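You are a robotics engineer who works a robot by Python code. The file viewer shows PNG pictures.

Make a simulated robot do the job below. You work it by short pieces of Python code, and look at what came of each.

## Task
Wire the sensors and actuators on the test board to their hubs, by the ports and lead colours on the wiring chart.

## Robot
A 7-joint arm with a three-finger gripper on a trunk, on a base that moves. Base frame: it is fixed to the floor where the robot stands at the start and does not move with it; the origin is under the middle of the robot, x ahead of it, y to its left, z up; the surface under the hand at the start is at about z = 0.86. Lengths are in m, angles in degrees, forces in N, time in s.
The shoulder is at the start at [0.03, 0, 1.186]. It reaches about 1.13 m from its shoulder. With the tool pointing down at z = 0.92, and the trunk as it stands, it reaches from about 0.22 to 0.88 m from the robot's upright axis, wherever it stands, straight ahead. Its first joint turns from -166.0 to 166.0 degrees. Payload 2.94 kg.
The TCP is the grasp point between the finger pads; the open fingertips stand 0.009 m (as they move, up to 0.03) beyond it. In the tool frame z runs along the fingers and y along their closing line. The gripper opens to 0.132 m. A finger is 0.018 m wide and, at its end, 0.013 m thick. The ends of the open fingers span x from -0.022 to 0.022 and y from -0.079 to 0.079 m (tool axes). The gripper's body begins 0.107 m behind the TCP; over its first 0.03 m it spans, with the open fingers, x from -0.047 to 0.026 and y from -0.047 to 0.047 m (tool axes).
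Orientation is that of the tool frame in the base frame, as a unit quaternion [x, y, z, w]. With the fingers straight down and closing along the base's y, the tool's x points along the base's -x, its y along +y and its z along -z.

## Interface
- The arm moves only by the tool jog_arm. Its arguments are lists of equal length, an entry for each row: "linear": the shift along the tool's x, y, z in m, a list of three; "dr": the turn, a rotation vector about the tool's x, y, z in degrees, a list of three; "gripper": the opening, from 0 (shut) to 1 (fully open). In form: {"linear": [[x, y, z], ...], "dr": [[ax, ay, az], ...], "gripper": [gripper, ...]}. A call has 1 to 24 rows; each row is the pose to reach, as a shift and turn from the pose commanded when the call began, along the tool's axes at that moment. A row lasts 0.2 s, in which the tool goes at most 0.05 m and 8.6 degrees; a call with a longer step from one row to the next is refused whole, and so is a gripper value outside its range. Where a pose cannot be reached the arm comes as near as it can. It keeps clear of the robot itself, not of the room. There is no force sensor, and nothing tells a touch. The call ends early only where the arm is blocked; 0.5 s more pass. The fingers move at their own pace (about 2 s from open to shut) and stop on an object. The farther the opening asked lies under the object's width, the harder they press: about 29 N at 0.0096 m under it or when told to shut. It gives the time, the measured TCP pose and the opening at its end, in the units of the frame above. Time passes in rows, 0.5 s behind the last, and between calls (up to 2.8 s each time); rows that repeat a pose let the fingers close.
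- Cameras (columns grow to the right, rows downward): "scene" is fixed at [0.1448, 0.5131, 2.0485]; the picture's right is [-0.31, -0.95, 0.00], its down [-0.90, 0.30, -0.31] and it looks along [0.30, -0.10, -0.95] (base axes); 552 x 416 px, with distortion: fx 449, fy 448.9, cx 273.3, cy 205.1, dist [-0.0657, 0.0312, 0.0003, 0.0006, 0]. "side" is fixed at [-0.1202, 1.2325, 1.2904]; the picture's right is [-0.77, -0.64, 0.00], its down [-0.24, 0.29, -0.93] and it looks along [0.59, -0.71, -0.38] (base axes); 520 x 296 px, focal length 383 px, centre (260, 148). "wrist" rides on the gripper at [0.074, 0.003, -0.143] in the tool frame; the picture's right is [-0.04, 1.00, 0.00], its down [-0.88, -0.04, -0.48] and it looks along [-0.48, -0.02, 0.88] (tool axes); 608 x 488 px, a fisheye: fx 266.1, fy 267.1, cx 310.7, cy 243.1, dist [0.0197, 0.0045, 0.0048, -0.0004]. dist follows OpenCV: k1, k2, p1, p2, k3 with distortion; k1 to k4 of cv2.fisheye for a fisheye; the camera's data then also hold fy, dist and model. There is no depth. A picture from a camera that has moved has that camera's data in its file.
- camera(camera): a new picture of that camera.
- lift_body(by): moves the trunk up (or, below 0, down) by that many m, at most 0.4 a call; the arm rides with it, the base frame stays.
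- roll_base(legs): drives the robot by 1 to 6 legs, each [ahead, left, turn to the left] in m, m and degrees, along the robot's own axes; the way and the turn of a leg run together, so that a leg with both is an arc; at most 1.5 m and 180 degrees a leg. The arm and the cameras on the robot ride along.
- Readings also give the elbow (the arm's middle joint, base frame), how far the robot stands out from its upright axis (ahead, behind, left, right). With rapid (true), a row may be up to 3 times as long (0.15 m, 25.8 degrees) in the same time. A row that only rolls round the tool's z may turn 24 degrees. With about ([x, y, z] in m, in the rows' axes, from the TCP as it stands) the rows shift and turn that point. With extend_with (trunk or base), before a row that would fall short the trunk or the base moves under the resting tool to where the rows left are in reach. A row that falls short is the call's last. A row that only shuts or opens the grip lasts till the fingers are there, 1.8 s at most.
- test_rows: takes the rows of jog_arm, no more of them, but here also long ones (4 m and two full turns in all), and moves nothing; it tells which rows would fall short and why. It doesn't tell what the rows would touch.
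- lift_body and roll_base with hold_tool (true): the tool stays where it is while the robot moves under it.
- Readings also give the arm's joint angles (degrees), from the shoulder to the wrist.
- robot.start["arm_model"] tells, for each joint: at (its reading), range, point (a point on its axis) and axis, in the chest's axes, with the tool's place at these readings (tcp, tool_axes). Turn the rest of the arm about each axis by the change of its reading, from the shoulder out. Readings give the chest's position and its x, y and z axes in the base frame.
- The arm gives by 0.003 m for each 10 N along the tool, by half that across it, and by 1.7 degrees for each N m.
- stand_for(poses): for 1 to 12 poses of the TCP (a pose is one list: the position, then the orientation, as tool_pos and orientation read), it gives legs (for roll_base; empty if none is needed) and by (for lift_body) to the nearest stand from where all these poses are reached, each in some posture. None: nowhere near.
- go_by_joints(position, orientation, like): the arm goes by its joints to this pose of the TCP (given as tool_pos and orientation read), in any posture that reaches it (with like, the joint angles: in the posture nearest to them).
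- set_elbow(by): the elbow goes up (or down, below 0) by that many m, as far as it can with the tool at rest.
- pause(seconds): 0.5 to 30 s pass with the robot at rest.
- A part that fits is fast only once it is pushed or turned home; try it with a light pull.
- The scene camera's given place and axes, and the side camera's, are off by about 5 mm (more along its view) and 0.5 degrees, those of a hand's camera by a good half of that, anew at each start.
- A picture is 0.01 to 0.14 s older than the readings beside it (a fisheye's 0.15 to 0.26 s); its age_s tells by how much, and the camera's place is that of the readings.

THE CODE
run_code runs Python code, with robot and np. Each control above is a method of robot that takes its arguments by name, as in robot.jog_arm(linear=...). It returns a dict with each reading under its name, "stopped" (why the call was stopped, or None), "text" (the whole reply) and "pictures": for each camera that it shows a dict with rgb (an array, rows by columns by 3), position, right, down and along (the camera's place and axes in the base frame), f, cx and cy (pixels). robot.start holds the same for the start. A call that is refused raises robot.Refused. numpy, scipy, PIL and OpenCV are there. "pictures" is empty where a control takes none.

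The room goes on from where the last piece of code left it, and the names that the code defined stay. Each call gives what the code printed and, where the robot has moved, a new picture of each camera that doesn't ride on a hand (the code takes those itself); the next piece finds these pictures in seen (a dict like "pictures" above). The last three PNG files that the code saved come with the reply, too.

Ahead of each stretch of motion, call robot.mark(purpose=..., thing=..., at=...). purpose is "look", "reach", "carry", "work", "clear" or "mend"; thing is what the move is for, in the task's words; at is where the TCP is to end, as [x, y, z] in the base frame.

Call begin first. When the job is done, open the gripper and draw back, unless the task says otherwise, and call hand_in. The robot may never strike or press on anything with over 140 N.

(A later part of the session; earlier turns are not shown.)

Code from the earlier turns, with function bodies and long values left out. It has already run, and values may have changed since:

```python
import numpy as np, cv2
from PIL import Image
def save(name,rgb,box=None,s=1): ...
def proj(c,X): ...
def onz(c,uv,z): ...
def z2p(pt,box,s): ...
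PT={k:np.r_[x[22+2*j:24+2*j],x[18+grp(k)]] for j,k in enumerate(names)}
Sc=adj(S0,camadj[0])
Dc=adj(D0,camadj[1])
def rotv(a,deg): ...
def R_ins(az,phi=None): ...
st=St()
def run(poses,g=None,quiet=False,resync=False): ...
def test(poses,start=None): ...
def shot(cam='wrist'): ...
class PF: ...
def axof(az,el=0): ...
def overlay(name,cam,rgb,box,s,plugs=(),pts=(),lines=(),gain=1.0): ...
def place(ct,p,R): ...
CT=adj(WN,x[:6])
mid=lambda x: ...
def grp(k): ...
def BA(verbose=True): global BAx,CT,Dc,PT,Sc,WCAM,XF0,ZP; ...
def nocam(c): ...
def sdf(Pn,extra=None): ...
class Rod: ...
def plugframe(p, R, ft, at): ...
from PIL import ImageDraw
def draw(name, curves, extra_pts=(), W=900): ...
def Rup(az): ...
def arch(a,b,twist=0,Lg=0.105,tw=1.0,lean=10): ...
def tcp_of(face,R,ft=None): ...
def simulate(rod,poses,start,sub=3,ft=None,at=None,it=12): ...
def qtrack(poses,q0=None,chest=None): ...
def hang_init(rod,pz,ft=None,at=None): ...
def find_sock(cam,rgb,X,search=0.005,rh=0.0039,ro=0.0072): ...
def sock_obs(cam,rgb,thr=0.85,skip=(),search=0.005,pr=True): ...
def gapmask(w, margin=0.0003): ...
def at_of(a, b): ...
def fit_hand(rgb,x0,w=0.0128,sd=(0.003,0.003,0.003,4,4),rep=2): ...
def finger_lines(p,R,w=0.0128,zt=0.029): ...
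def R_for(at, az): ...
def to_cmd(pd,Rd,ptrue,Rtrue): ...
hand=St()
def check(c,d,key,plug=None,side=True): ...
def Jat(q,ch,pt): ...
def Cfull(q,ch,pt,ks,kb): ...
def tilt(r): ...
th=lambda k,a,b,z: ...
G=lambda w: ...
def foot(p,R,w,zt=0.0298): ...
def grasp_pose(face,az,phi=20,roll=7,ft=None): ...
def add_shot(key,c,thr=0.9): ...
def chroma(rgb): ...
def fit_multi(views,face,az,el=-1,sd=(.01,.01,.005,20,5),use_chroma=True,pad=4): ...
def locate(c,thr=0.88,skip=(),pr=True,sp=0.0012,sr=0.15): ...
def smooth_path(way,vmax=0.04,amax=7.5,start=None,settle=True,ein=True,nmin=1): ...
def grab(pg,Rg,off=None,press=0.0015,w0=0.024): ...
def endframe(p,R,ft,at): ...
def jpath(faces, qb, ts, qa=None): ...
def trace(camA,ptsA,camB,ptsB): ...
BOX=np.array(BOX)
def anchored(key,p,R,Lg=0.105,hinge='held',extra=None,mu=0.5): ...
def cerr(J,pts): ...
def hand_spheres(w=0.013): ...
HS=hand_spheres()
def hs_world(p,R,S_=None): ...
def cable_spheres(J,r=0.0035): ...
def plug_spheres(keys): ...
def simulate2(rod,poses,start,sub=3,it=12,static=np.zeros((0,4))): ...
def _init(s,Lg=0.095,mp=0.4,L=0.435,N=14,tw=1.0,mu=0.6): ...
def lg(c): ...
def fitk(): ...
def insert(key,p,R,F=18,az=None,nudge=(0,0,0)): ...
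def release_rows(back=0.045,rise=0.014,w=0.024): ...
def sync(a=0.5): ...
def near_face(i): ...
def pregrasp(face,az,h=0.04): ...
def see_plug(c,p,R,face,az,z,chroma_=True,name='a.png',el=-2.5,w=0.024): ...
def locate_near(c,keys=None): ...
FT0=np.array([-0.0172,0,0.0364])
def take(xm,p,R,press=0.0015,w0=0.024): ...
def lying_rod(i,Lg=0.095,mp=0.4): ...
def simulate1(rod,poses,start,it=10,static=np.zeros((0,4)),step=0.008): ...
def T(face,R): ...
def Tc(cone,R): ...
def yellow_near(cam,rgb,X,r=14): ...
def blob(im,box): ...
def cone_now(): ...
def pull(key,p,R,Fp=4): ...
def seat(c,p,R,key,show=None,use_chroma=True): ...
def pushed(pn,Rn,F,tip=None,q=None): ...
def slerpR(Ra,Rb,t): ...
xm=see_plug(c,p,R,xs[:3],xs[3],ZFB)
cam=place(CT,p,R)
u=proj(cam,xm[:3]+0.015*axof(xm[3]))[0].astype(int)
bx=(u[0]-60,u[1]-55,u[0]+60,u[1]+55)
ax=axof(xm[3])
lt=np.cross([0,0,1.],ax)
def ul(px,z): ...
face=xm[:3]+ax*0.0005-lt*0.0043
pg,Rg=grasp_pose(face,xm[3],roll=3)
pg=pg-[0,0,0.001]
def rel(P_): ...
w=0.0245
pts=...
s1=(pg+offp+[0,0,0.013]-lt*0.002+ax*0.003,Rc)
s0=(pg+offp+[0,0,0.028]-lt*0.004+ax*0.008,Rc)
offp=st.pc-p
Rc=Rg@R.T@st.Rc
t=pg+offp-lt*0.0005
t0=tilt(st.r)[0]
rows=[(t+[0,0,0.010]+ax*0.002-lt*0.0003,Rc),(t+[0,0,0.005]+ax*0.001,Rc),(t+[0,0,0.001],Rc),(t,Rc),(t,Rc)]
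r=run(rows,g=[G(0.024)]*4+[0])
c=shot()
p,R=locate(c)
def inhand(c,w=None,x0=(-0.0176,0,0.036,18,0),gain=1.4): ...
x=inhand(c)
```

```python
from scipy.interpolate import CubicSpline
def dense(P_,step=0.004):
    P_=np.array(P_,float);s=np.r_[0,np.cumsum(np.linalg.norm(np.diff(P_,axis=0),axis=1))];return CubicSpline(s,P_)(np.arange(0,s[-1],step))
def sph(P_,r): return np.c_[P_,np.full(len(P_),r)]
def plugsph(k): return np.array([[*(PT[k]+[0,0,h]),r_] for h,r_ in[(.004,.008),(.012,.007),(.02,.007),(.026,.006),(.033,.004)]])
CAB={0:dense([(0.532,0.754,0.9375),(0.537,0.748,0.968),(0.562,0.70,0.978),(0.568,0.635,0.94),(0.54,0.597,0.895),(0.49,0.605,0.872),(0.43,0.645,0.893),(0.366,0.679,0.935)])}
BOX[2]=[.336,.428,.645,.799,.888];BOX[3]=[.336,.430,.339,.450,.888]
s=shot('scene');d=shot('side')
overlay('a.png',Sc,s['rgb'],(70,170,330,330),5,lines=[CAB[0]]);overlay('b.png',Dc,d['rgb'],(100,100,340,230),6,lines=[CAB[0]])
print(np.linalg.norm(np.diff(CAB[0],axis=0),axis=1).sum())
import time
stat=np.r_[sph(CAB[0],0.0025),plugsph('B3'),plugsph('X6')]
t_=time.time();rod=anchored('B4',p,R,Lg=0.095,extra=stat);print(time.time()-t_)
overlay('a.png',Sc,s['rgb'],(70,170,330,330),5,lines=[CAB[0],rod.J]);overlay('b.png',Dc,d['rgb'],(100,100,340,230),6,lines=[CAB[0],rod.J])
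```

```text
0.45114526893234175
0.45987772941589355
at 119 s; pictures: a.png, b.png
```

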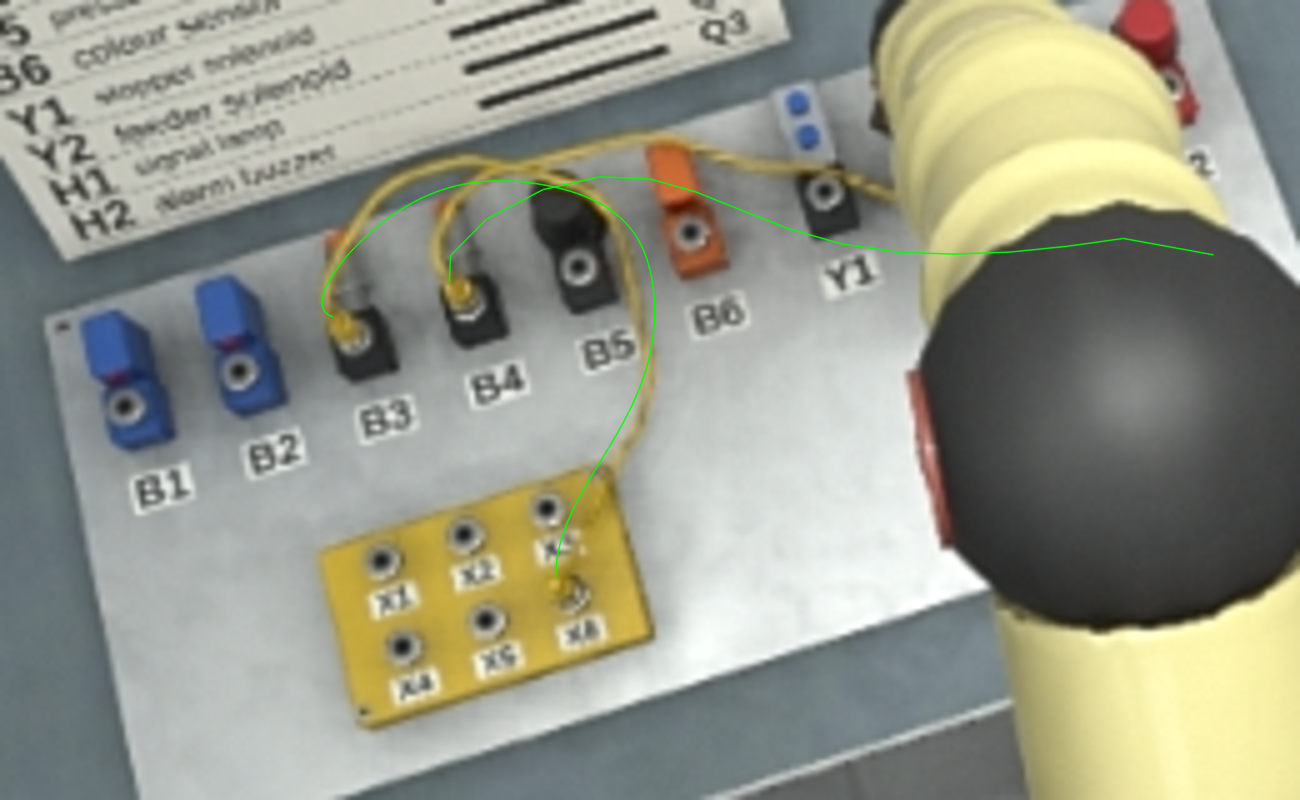

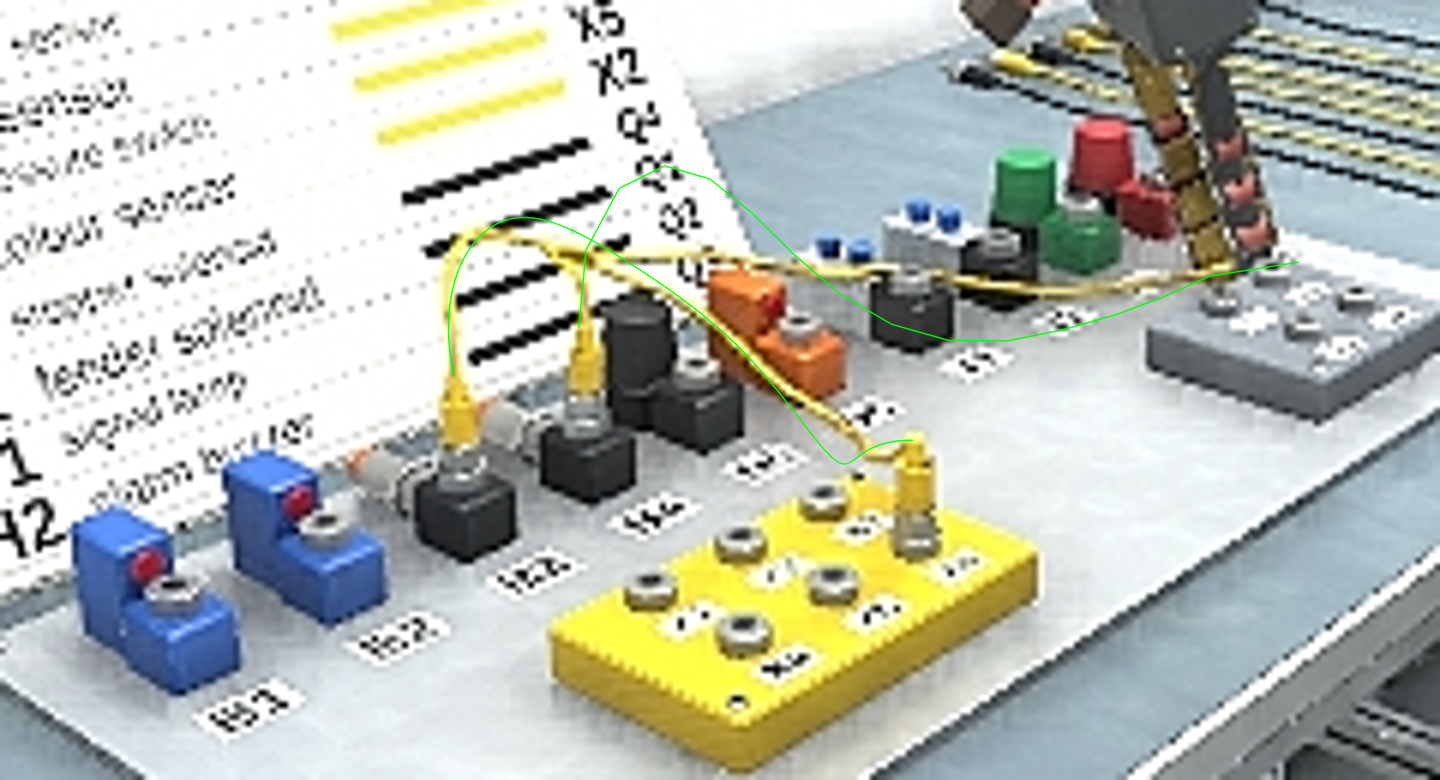

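```python
def anchored_pts(key,P_,p,R,Lg=0.095,hinge='held',extra=None,mu=0.6):
    A=PT[key]+[0,0,.0375];B,F=endframe(p,R,hand.ft,hand.at)
    P_=np.r_[[A],P_,[B,B+F[:,0]*.05]];d_=P_[3]-A
    rod=Rod(Lg=Lg)
    if hinge=='held':rod.K[-1]*=1e-3
    else:rod.K[0]*=1e-3
    rod.init(A,Rup(np.degrees(np.arctan2(d_[1],d_[0]))),P_);rod.rad[-3:]=-1;rod.w[-3:]=0;rod.mu=mu;rod.extra=extra
    Fy=rod.R[-1][:,1];a=np.degrees(np.arctan2(Fy@F[:,2],Fy@F[:,1]));rod.roll=rotv([1.,0,0],a);rod.tgt=(B,F@rod.roll)
    for k in range(12):rod.solve(3)
    return rod
P1=[(0.537,0.690,0.965),(0.562,0.665,0.972),(0.588,0.61,0.945),(0.585,0.55,0.915),(0.552,0.49,0.90),(0.515,0.44,0.875),(0.48,0.385,0.868)]
rod=anchored_pts('B4',P1,p,R,extra=stat)
overlay('a.png',Sc,s['rgb'],(70,170,330,330),5,lines=[dense(P1),rod.J]);overlay('b.png',Dc,d['rgb'],(100,100,340,230),6,lines=[dense(P1),rod.J])
import copy
f0=p+R@hand.ft
def plan_hub(key,az,mids,h=0.019):
    Rd=R_for(hand.at,az)
    way=[T(f0+[0.002,0.004,0.03],R)]+[T(f,Rm) for f,Rm in mids]+[T(PT[key]+[0,0,h+0.025],Rd),T(PT[key]+[0,0,h],Rd)]
    return smooth_path(way,vmax=0.04,start=(p,R))
cands={'A':[((0.445,0.42,0.98),R_ins(70,80)),((0.43,0.60,1.03),R_ins(85,40)),((0.412,0.74,0.99),R_ins(90,20))],
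 'B':[((0.42,0.42,1.02),R_ins(70,80)),((0.40,0.58,1.16),R_ins(85,40)),((0.43,0.85,1.12),R_ins(90,20)),((0.42,0.86,0.99),R_ins(90,20))],
 'C':[((0.38,0.42,1.0),R_ins(70,80)),((0.26,0.60,1.05),R_ins(75,40)),((0.30,0.82,1.02),R_ins(85,20)),((0.39,0.80,0.98),R_ins(90,20))]}
res={}
for k,m in cands.items():
    path=plan_hub('X1',90,m);rd=copy.deepcopy(rod);out=simulate2(rd,path,(p,R),static=stat);res[k]=(path,out);print(k,len(path))
draw('c.png',[CAB[0]]+[res[k][1][-1] for k in res],W=1400)
```

```text
A 19
B 27
C 24
at 119 s; pictures: a.png, b.png, c.png
```

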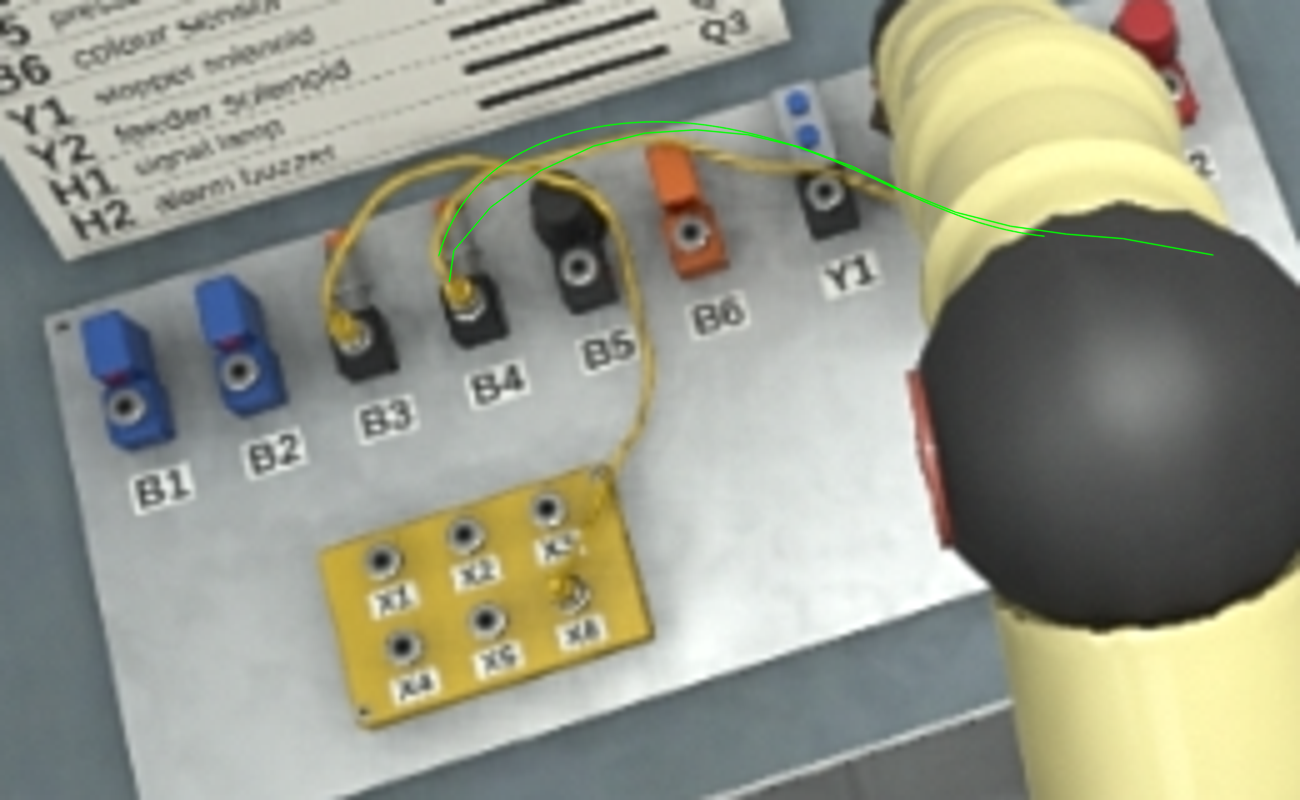

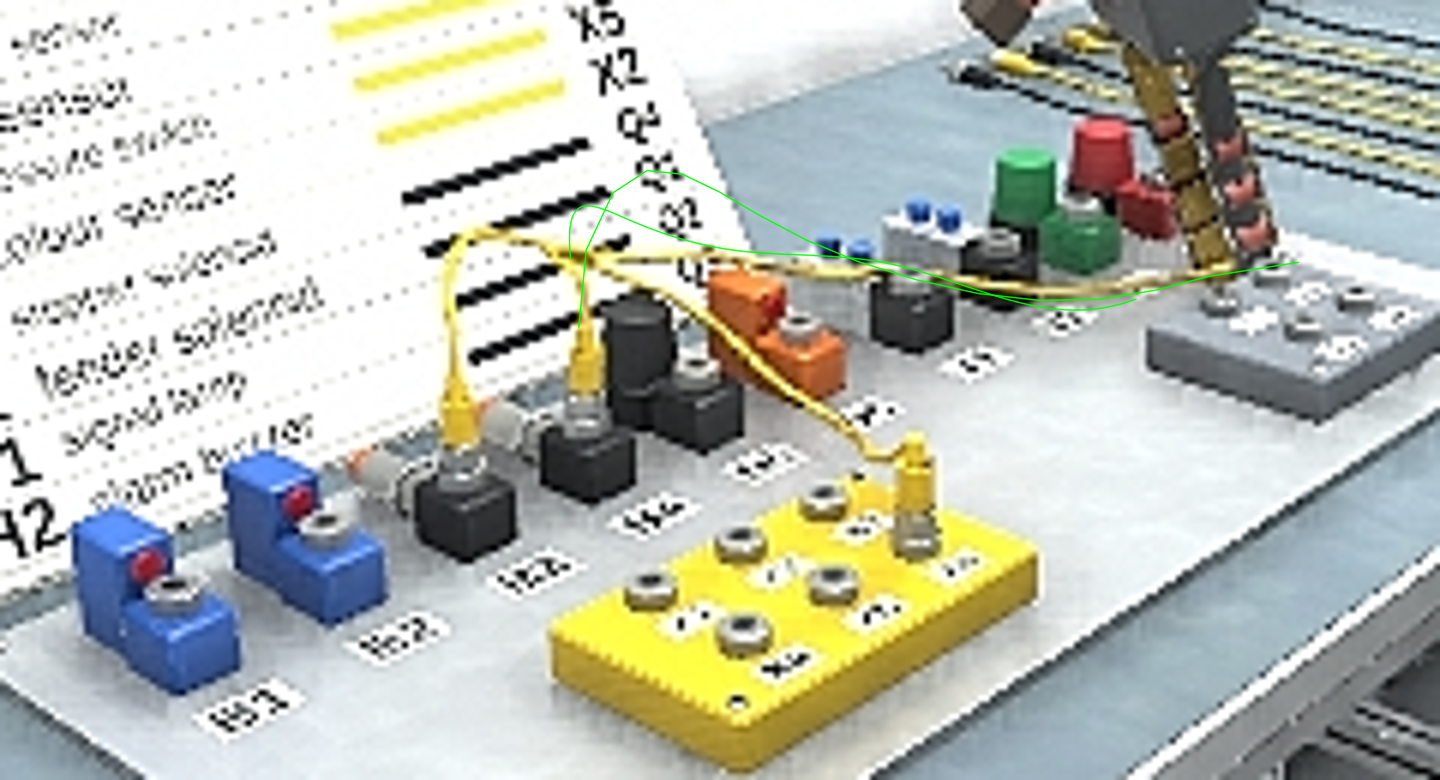

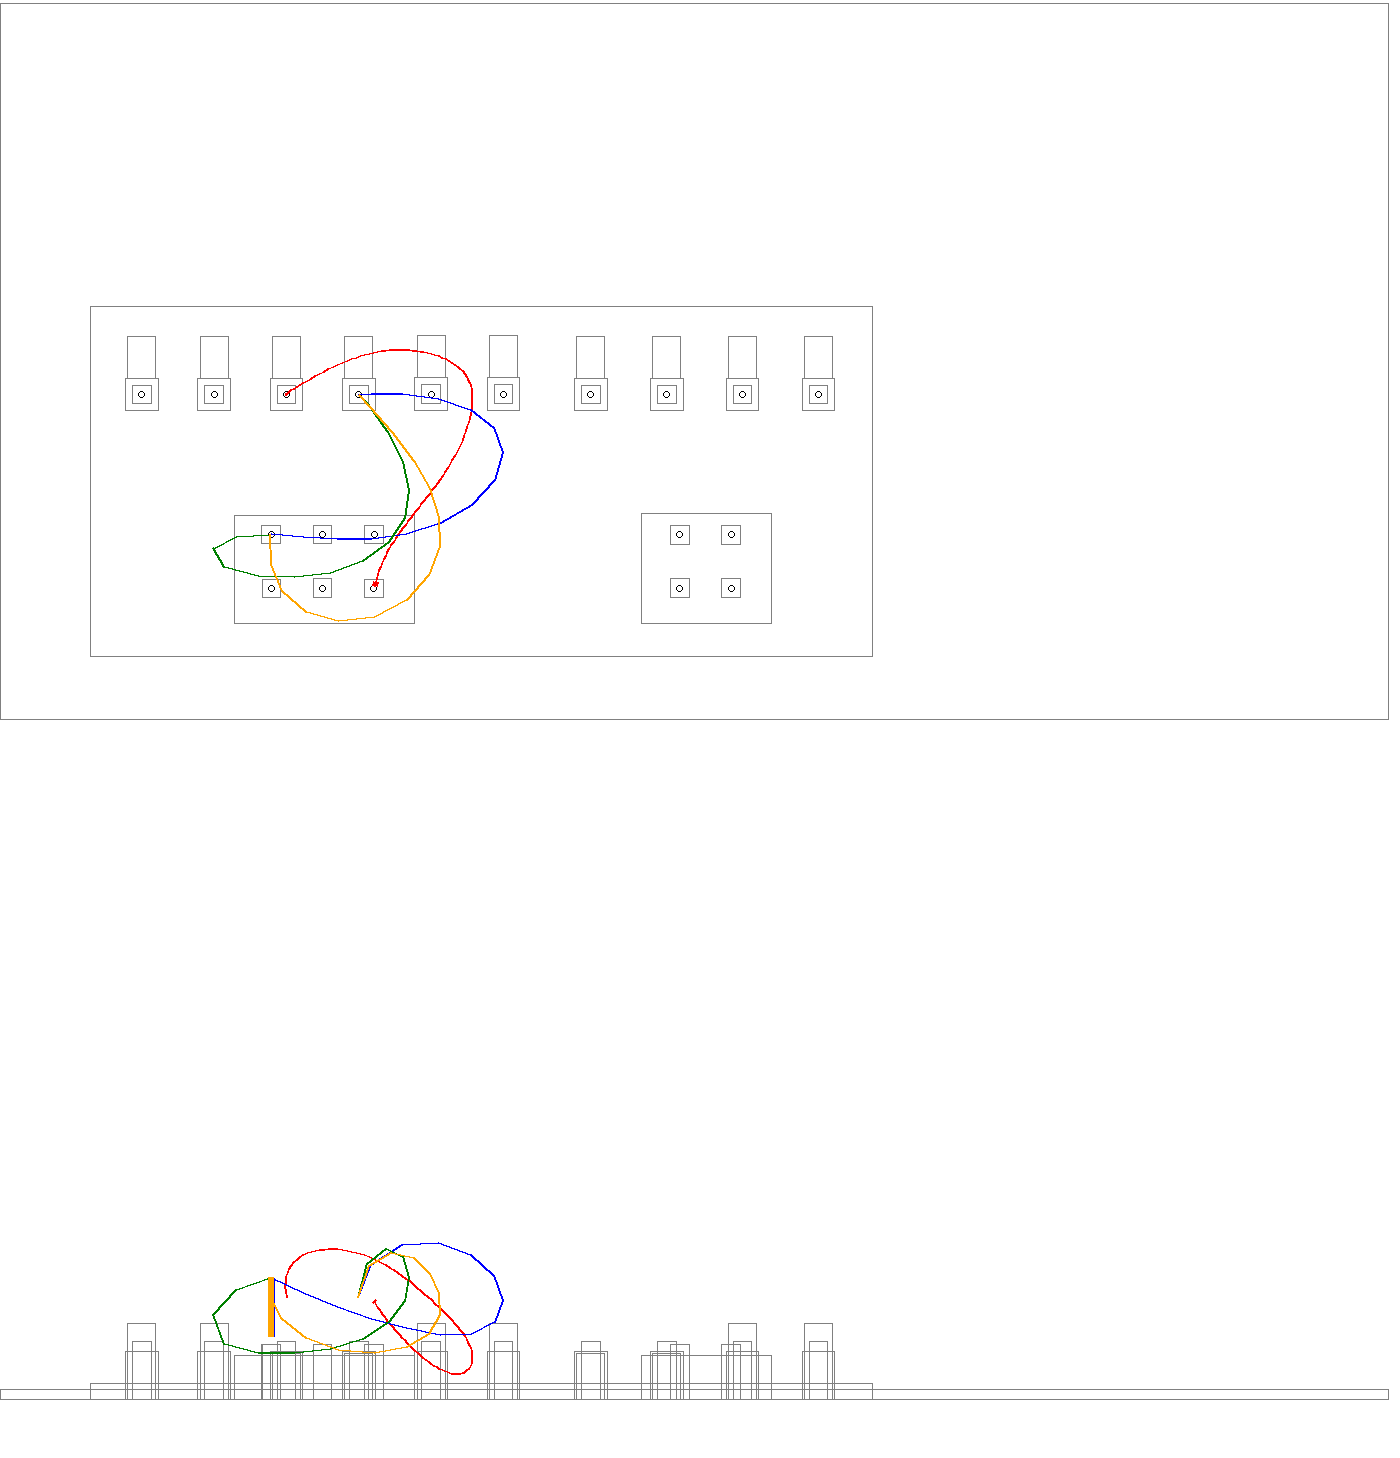

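```python
def draw2(name,curves,W=1000,y0=0.98,y1=0.40,x0=0.66,x1=0.28,z0=1.10,wd=2):
    s=W/(y0-y1);H1=(x0-x1)*s;im=Image.new('RGB',(W,int(H1+(z0-0.85)*s)),'white');d=ImageDraw.Draw(im)
    T=lambda X:((y0-X[1])*s,(x0-X[0])*s);F=lambda X:((y0-X[1])*s,H1+(z0-X[2])*s)
    for b in BOX[1:]:
        d.rectangle([T((b[1],b[3])),T((b[0],b[2]))],outline='gray');d.rectangle([F((0,b[3],b[4])),F((0,b[2],0.85))],outline='lightgray')
    for k in PT:
        if k[0] in'BYHXQ':x,y=T(PT[k]);d.ellipse([x-6,y-6,x+6,y+6],outline='black');d.text((x+8,y+8),k,fill='black')
    cols=['red','blue','green','orange','purple','brown','magenta','teal','black','olive']
    for i,c in enumerate(curves):
        for f in(T,F): d.line([f(X) for X in c],fill=cols[i%10],width=wd)
    im.save(name)
cands={'D':[((0.43,0.42,1.02),R_ins(65,80)),((0.46,0.60,1.22),R_ins(70,50)),((0.52,0.85,1.20),R_ins(80,30)),((0.52,0.97,1.06),R_ins(85,20)),((0.44,0.88,0.99),R_ins(90,20))],
 'E':[((0.43,0.42,1.02),R_ins(65,80)),((0.48,0.60,1.2),R_ins(70,50)),((0.57,0.80,1.2),R_ins(80,30)),((0.53,0.90,1.08),R_ins(85,20)),((0.44,0.84,0.99),R_ins(90,20))],
 'F':[((0.43,0.42,1.02),R_ins(65,80)),((0.42,0.62,1.18),R_ins(70,50)),((0.45,0.90,1.15),R_ins(80,30)),((0.48,1.02,1.02),R_ins(85,20)),((0.45,0.88,0.98),R_ins(90,20))],
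 'G':[((0.46,0.42,1.0),R_ins(60,80)),((0.54,0.58,1.12),R_ins(60,50)),((0.57,0.76,1.14),R_ins(70,30)),((0.50,0.82,1.05),R_ins(85,20))]}
res={}
for k,m in cands.items():
    path=plan_hub('X1',90,m);rd=copy.deepcopy(rod);out=simulate2(rd,path,(p,R),static=stat);res[k]=(path,out);print(k,len(path))
draw2('c.png',[CAB[0]]+[res[k][1][-1] for k in res])
draw2('b.png',[CAB[0]]+res['D'][1][4::3],z0=1.3,y0=1.05,y1=0.3)
```

```text
D 32
E 30
F 33
G 25
at 119 s; pictures: c.png, b.png
```

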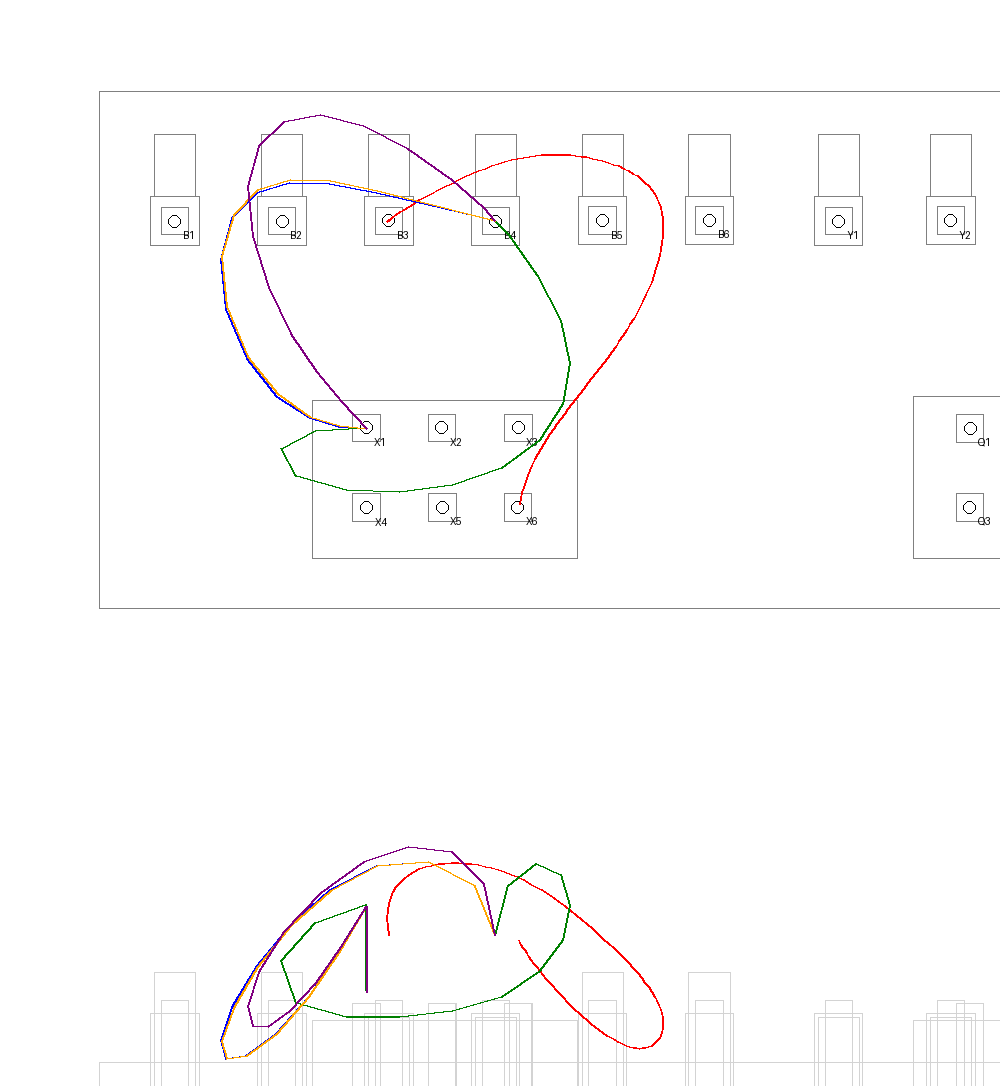

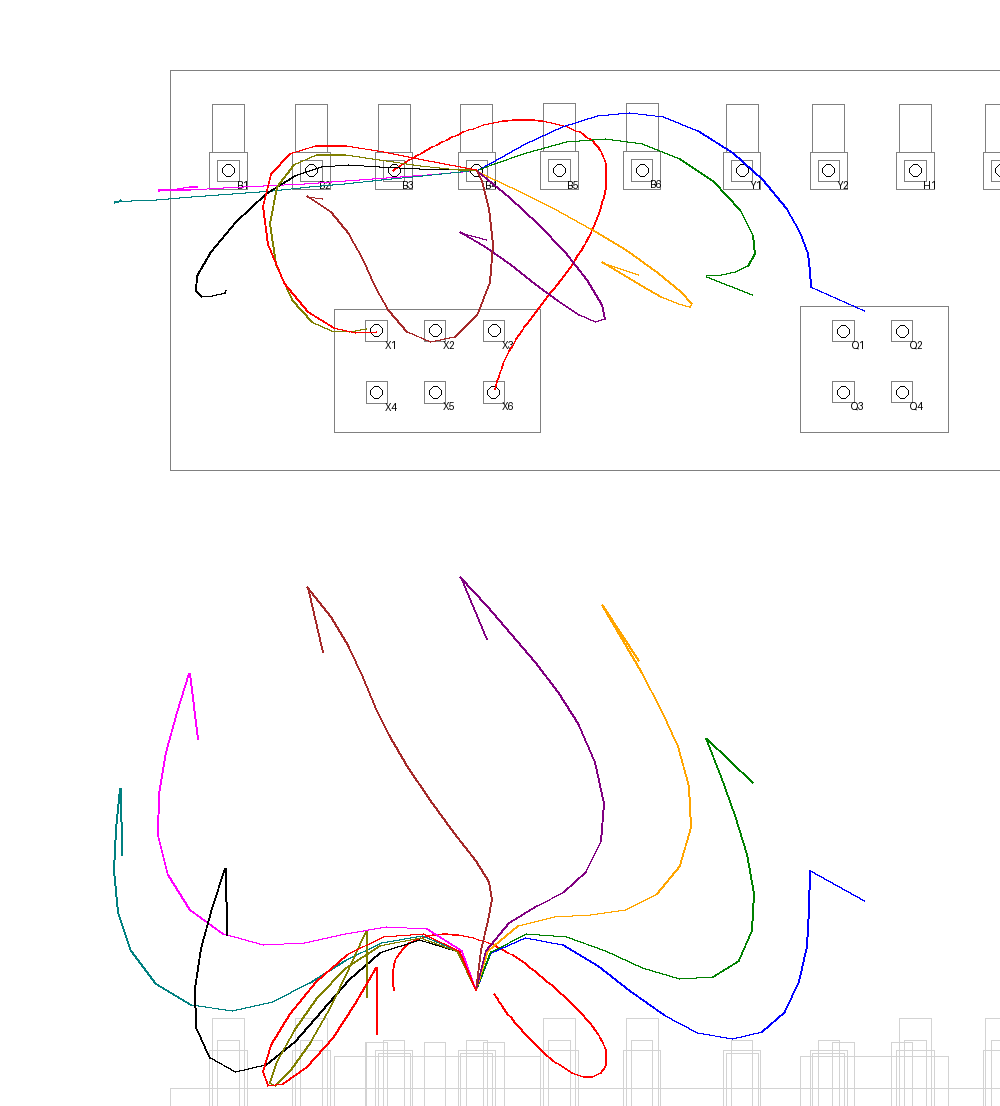

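```python
m=[((0.47,0.42,1.0),R_ins(60,80)),((0.55,0.58,1.15),R_ins(62,50)),((0.575,0.77,1.16),R_ins(72,30)),((0.51,0.86,1.06),R_ins(85,20))]
path=plan_hub('X1',90,m);outs=[]
for Lg,mu in[(0.08,0.6),(0.095,0.6),(0.11,0.6),(0.095,1.0),(0.07,0.6)]:
    rd=anchored_pts('B4',P1,p,R,Lg=Lg,extra=stat,mu=mu);outs.append(simulate2(rd,path,(p,R),static=stat))
draw2('c.png',[CAB[0]]+[o[-1] for o in outs])
draw2('b.png',[CAB[0]]+outs[0][4::3],z0=1.3,y0=1.05,y1=0.3)
print(len(path));print(np.round(qtrack(path)[::3]));print(test(path))
```

```text
27
[[  6.  37.  10. 100. -30.  42. 140.   0.]
 [  8.  28.   6. 106.  -1.  38. 113.   0.]
 [  9.  22.   4. 107.  26.  43.  91.   0.]
 [  8.  20.   3. 105.  45.  48.  81.   0.]
 [  2.  21.   4. 104.  63.  51.  69.   0.]
 [ -5.  26.   7. 100.  80.  55.  55.   0.]
 [ -9.  33.  12. 100.  90.  64.  38.   0.]
 [ -5.  36.  18. 103.  89.  69.  25.   0.]
 [ -0.  41.  22. 104.  86.  71.  15.   0.]]
every row is in reach
at 119 s; pictures: scene, side, c.png, b.png
```

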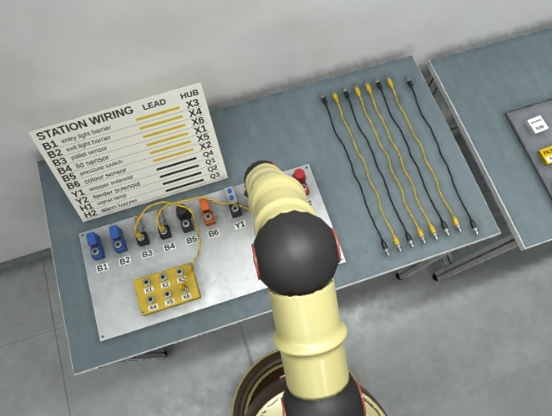

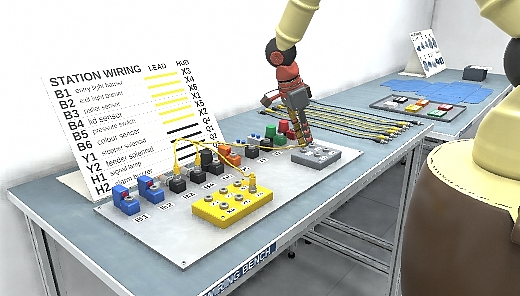

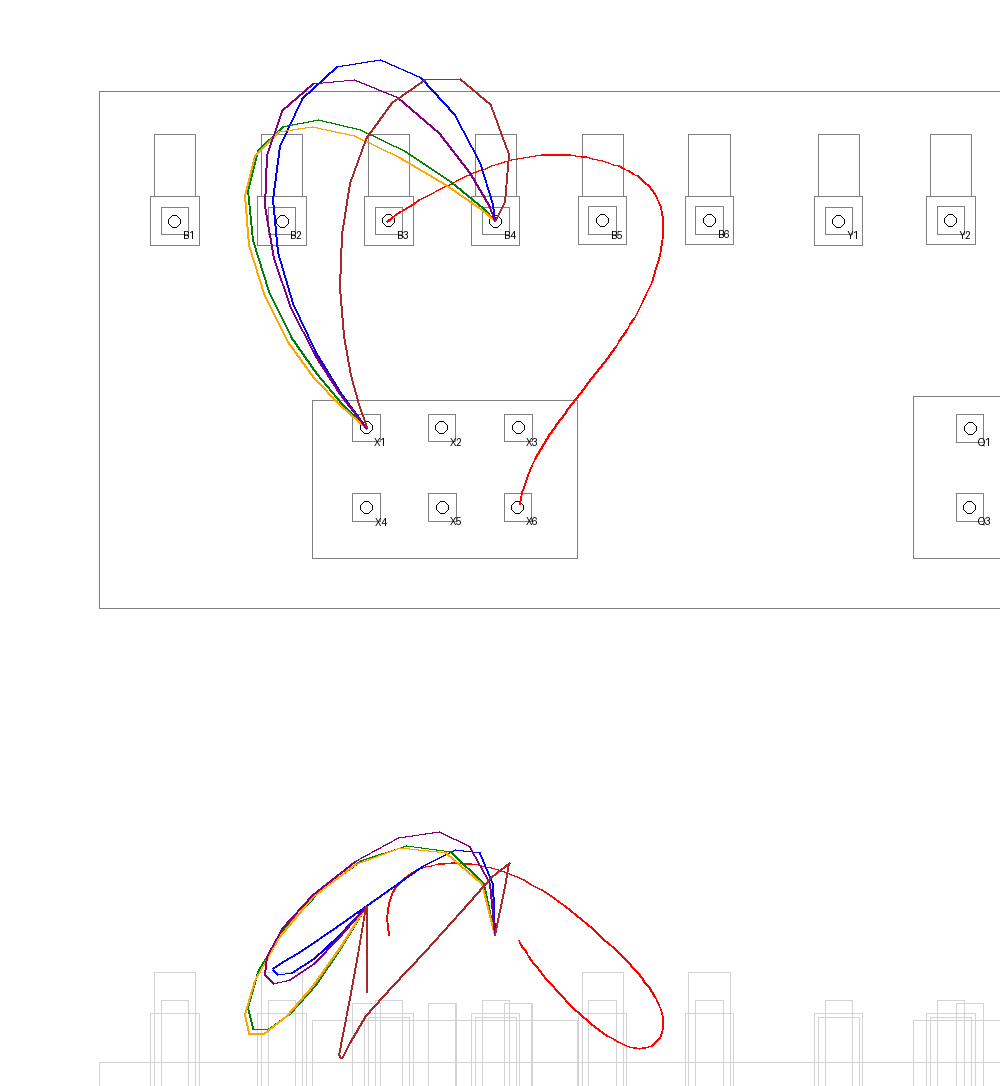

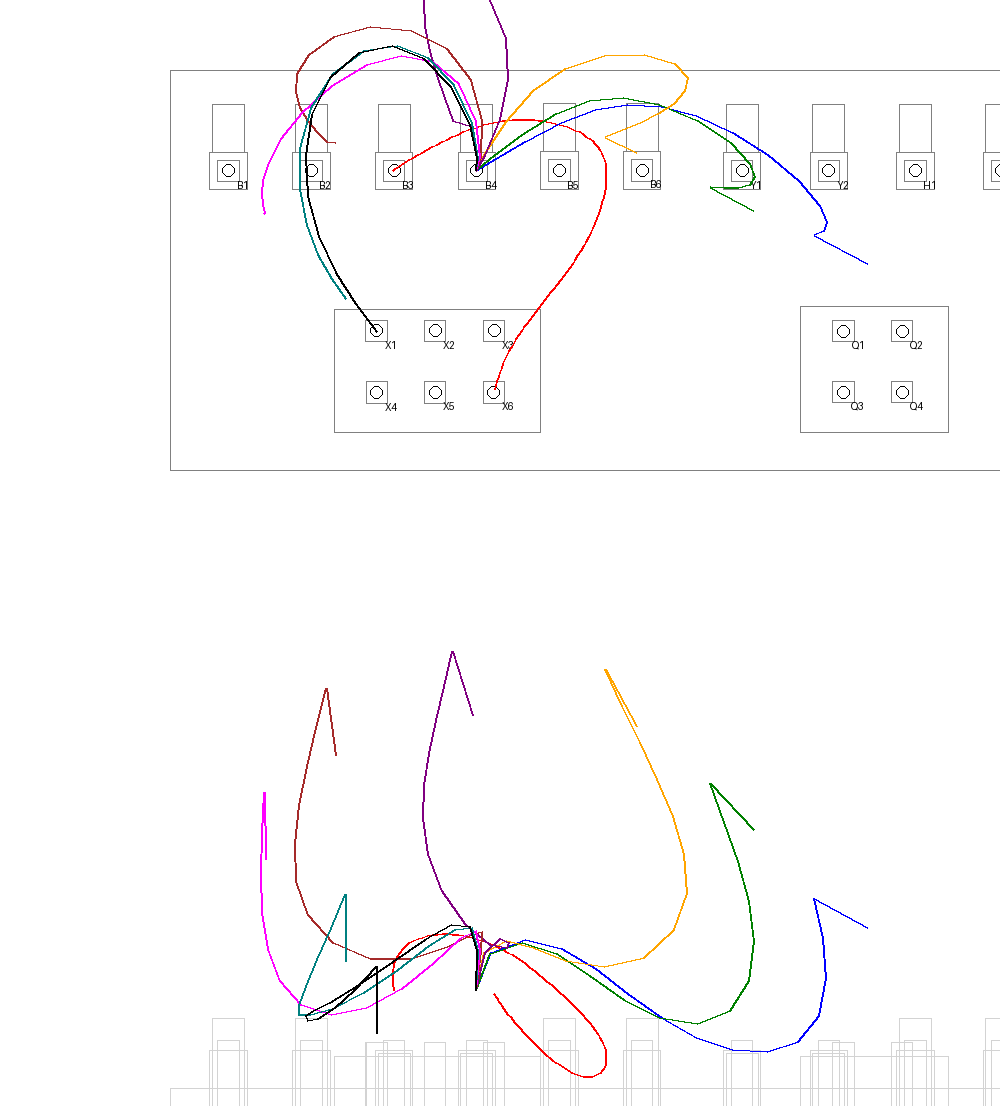

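```python
offp=st.pc-p
def cmd(way,p,R):
    # true poses -> commanded poses, with the offset seen in the last picture
    o=st.pc-p;dR=R.T@st.Rc;return [(a+o,b@dR) for a,b in way]
way=[T(f0+[0.003,0.003,0.03],R)]+[T(f,Rm) for f,Rm in[((0.47,0.42,1.01),R_ins(60,80)),((0.535,0.58,1.19),R_ins(62,50)),((0.555,0.78,1.215),R_ins(72,30)),((0.525,0.895,1.07),R_ins(85,20))]]
path=smooth_path(way,vmax=0.045)
outs=[]
Rd=R_for(hand.at,90)
path2=smooth_path([T((0.45,0.84,0.985),Rd),T(PT['X1']+[0,0,0.044],Rd),T(PT['X1']+[0,0,0.019],Rd)],start=path[-1])
for Lg,mu in[(0.08,0.6),(0.095,0.6),(0.11,0.6),(0.07,0.6)]:
    rd=anchored_pts('B4',P1,p,R,Lg=Lg,extra=stat,mu=mu);outs.append(simulate2(rd,path+path2,(p,R),static=stat))
draw2('c.png',[CAB[0]]+[o[-1] for o in outs]);print(len(path))
robot.mark(purpose='carry',thing='yellow lead from B4 to X1',at=T(PT['X1']+[0,0,0.019],Rd)[0].tolist())
r=run(path,g=0);sync()
c=shot();s=shot('scene');d=shot('side');save('a.png',s['rgb'],box=(50,130,330,340),s=4);save('b.png',d['rgb'],box=(60,0,360,240),s=4)
```

```text
21
t 123.7 p [0.5206 0.8676 1.0992] err mm [-1.7  1.   1.4] deg [-0.18 -0.21 -0.2 ] w 0.0131 q [-12.5, 33.4, 16.6, 94.5, 92.2, 63.6, 37.7] chest z 1.208
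at 124 s; pictures: scene, side, c.png, a.png, b.png
```

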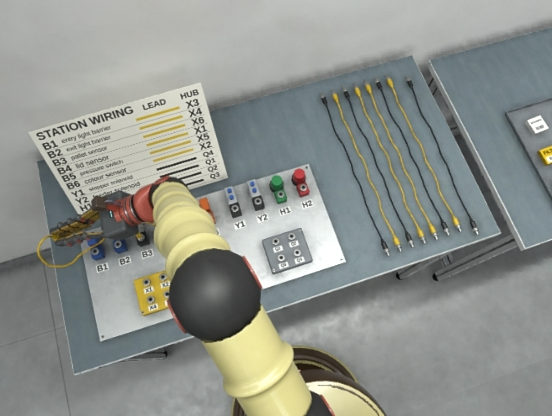

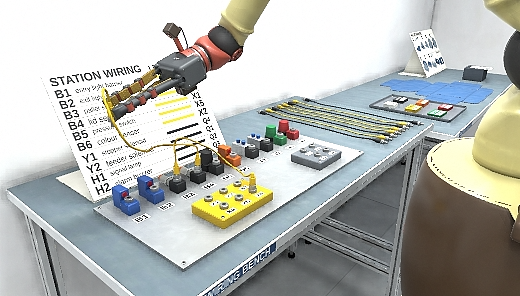

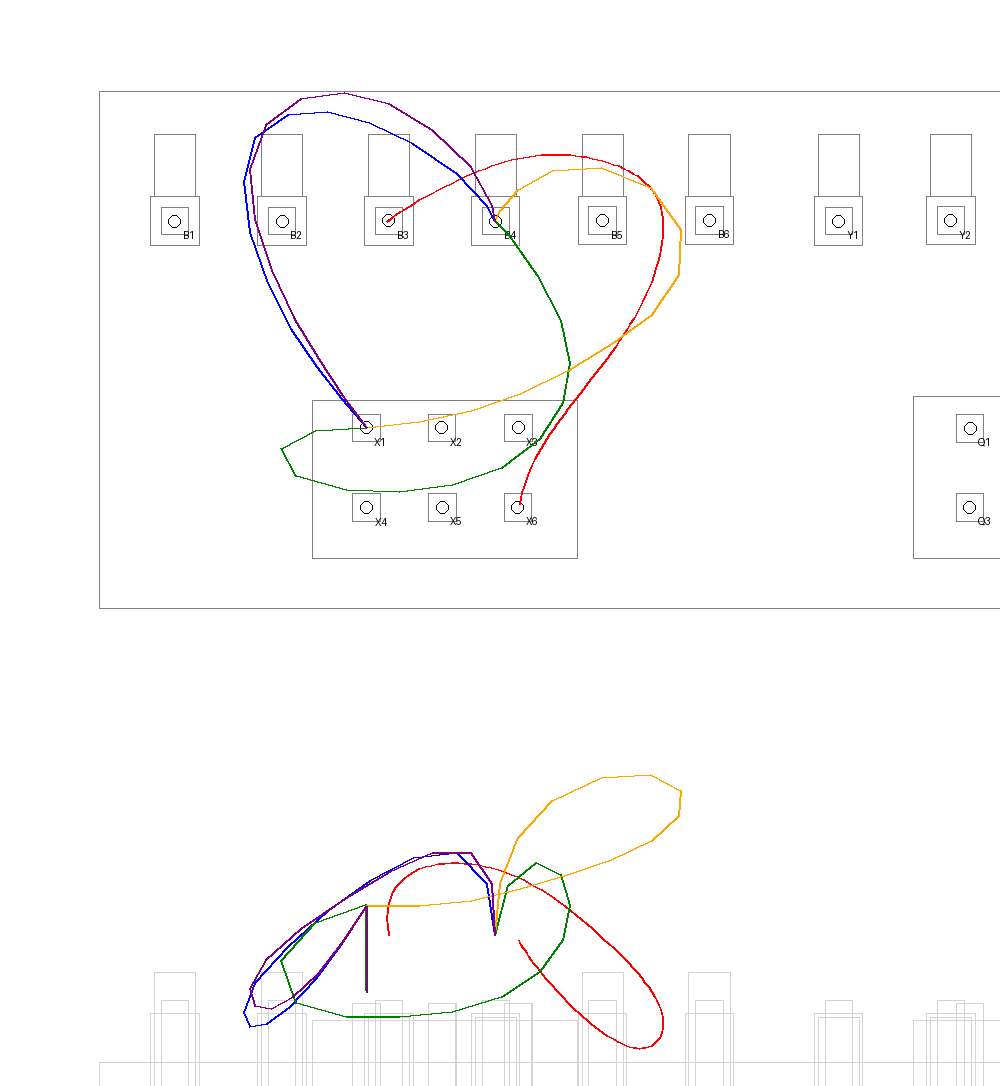

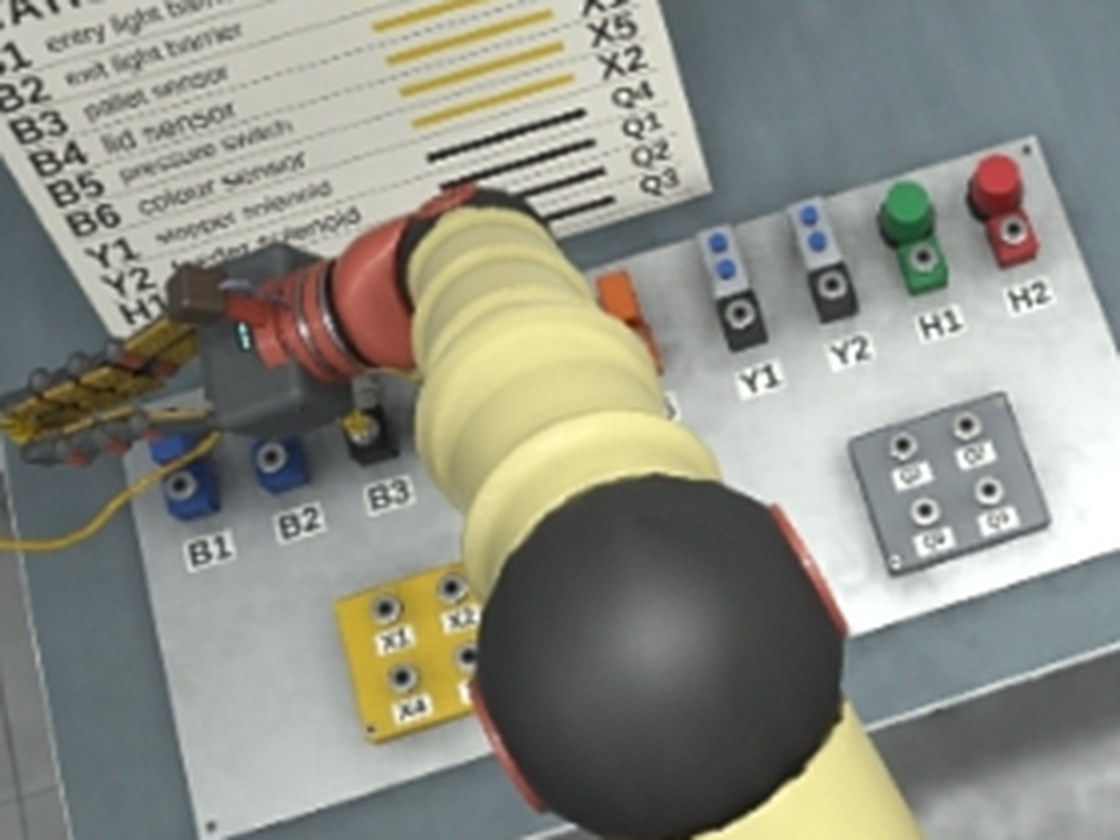

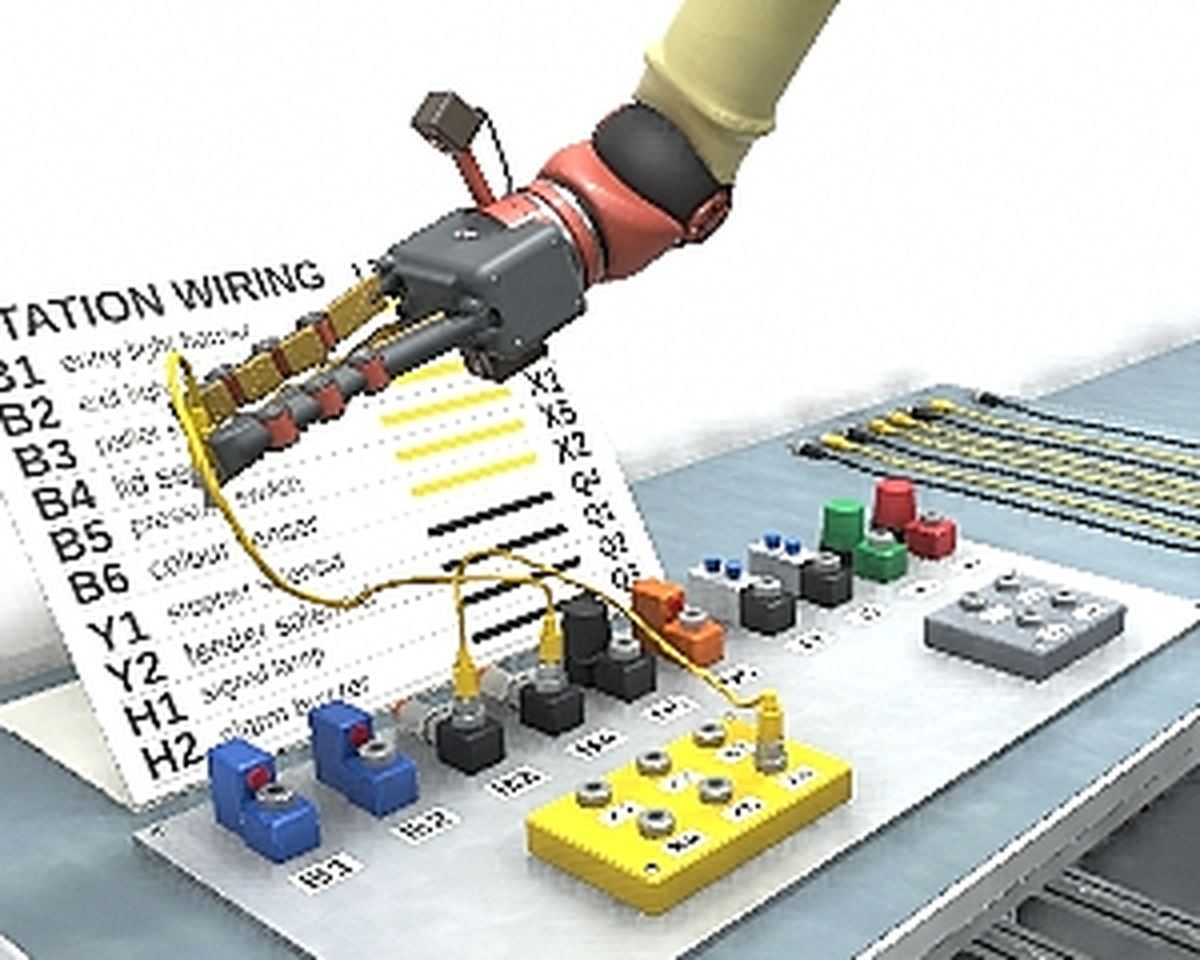

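```python
save('a.png',c['rgb'],s=2);save('b.png',s['rgb'],box=(20,190,160,290),s=8);save('c.png',d['rgb'],box=(90,75,230,195),s=8)
p,R=locate(c)
```

```text
locate ['B1'] d mm [ 1.2 -0.8 -0.2] deg [-0.04 -0.06 -0.01] max res px 0.04 | true-cmd [-0.1 -0.4  0.5] [-0.16 -0.18 -0.01]
at 124 s; pictures: a.png, b.png, c.png
```

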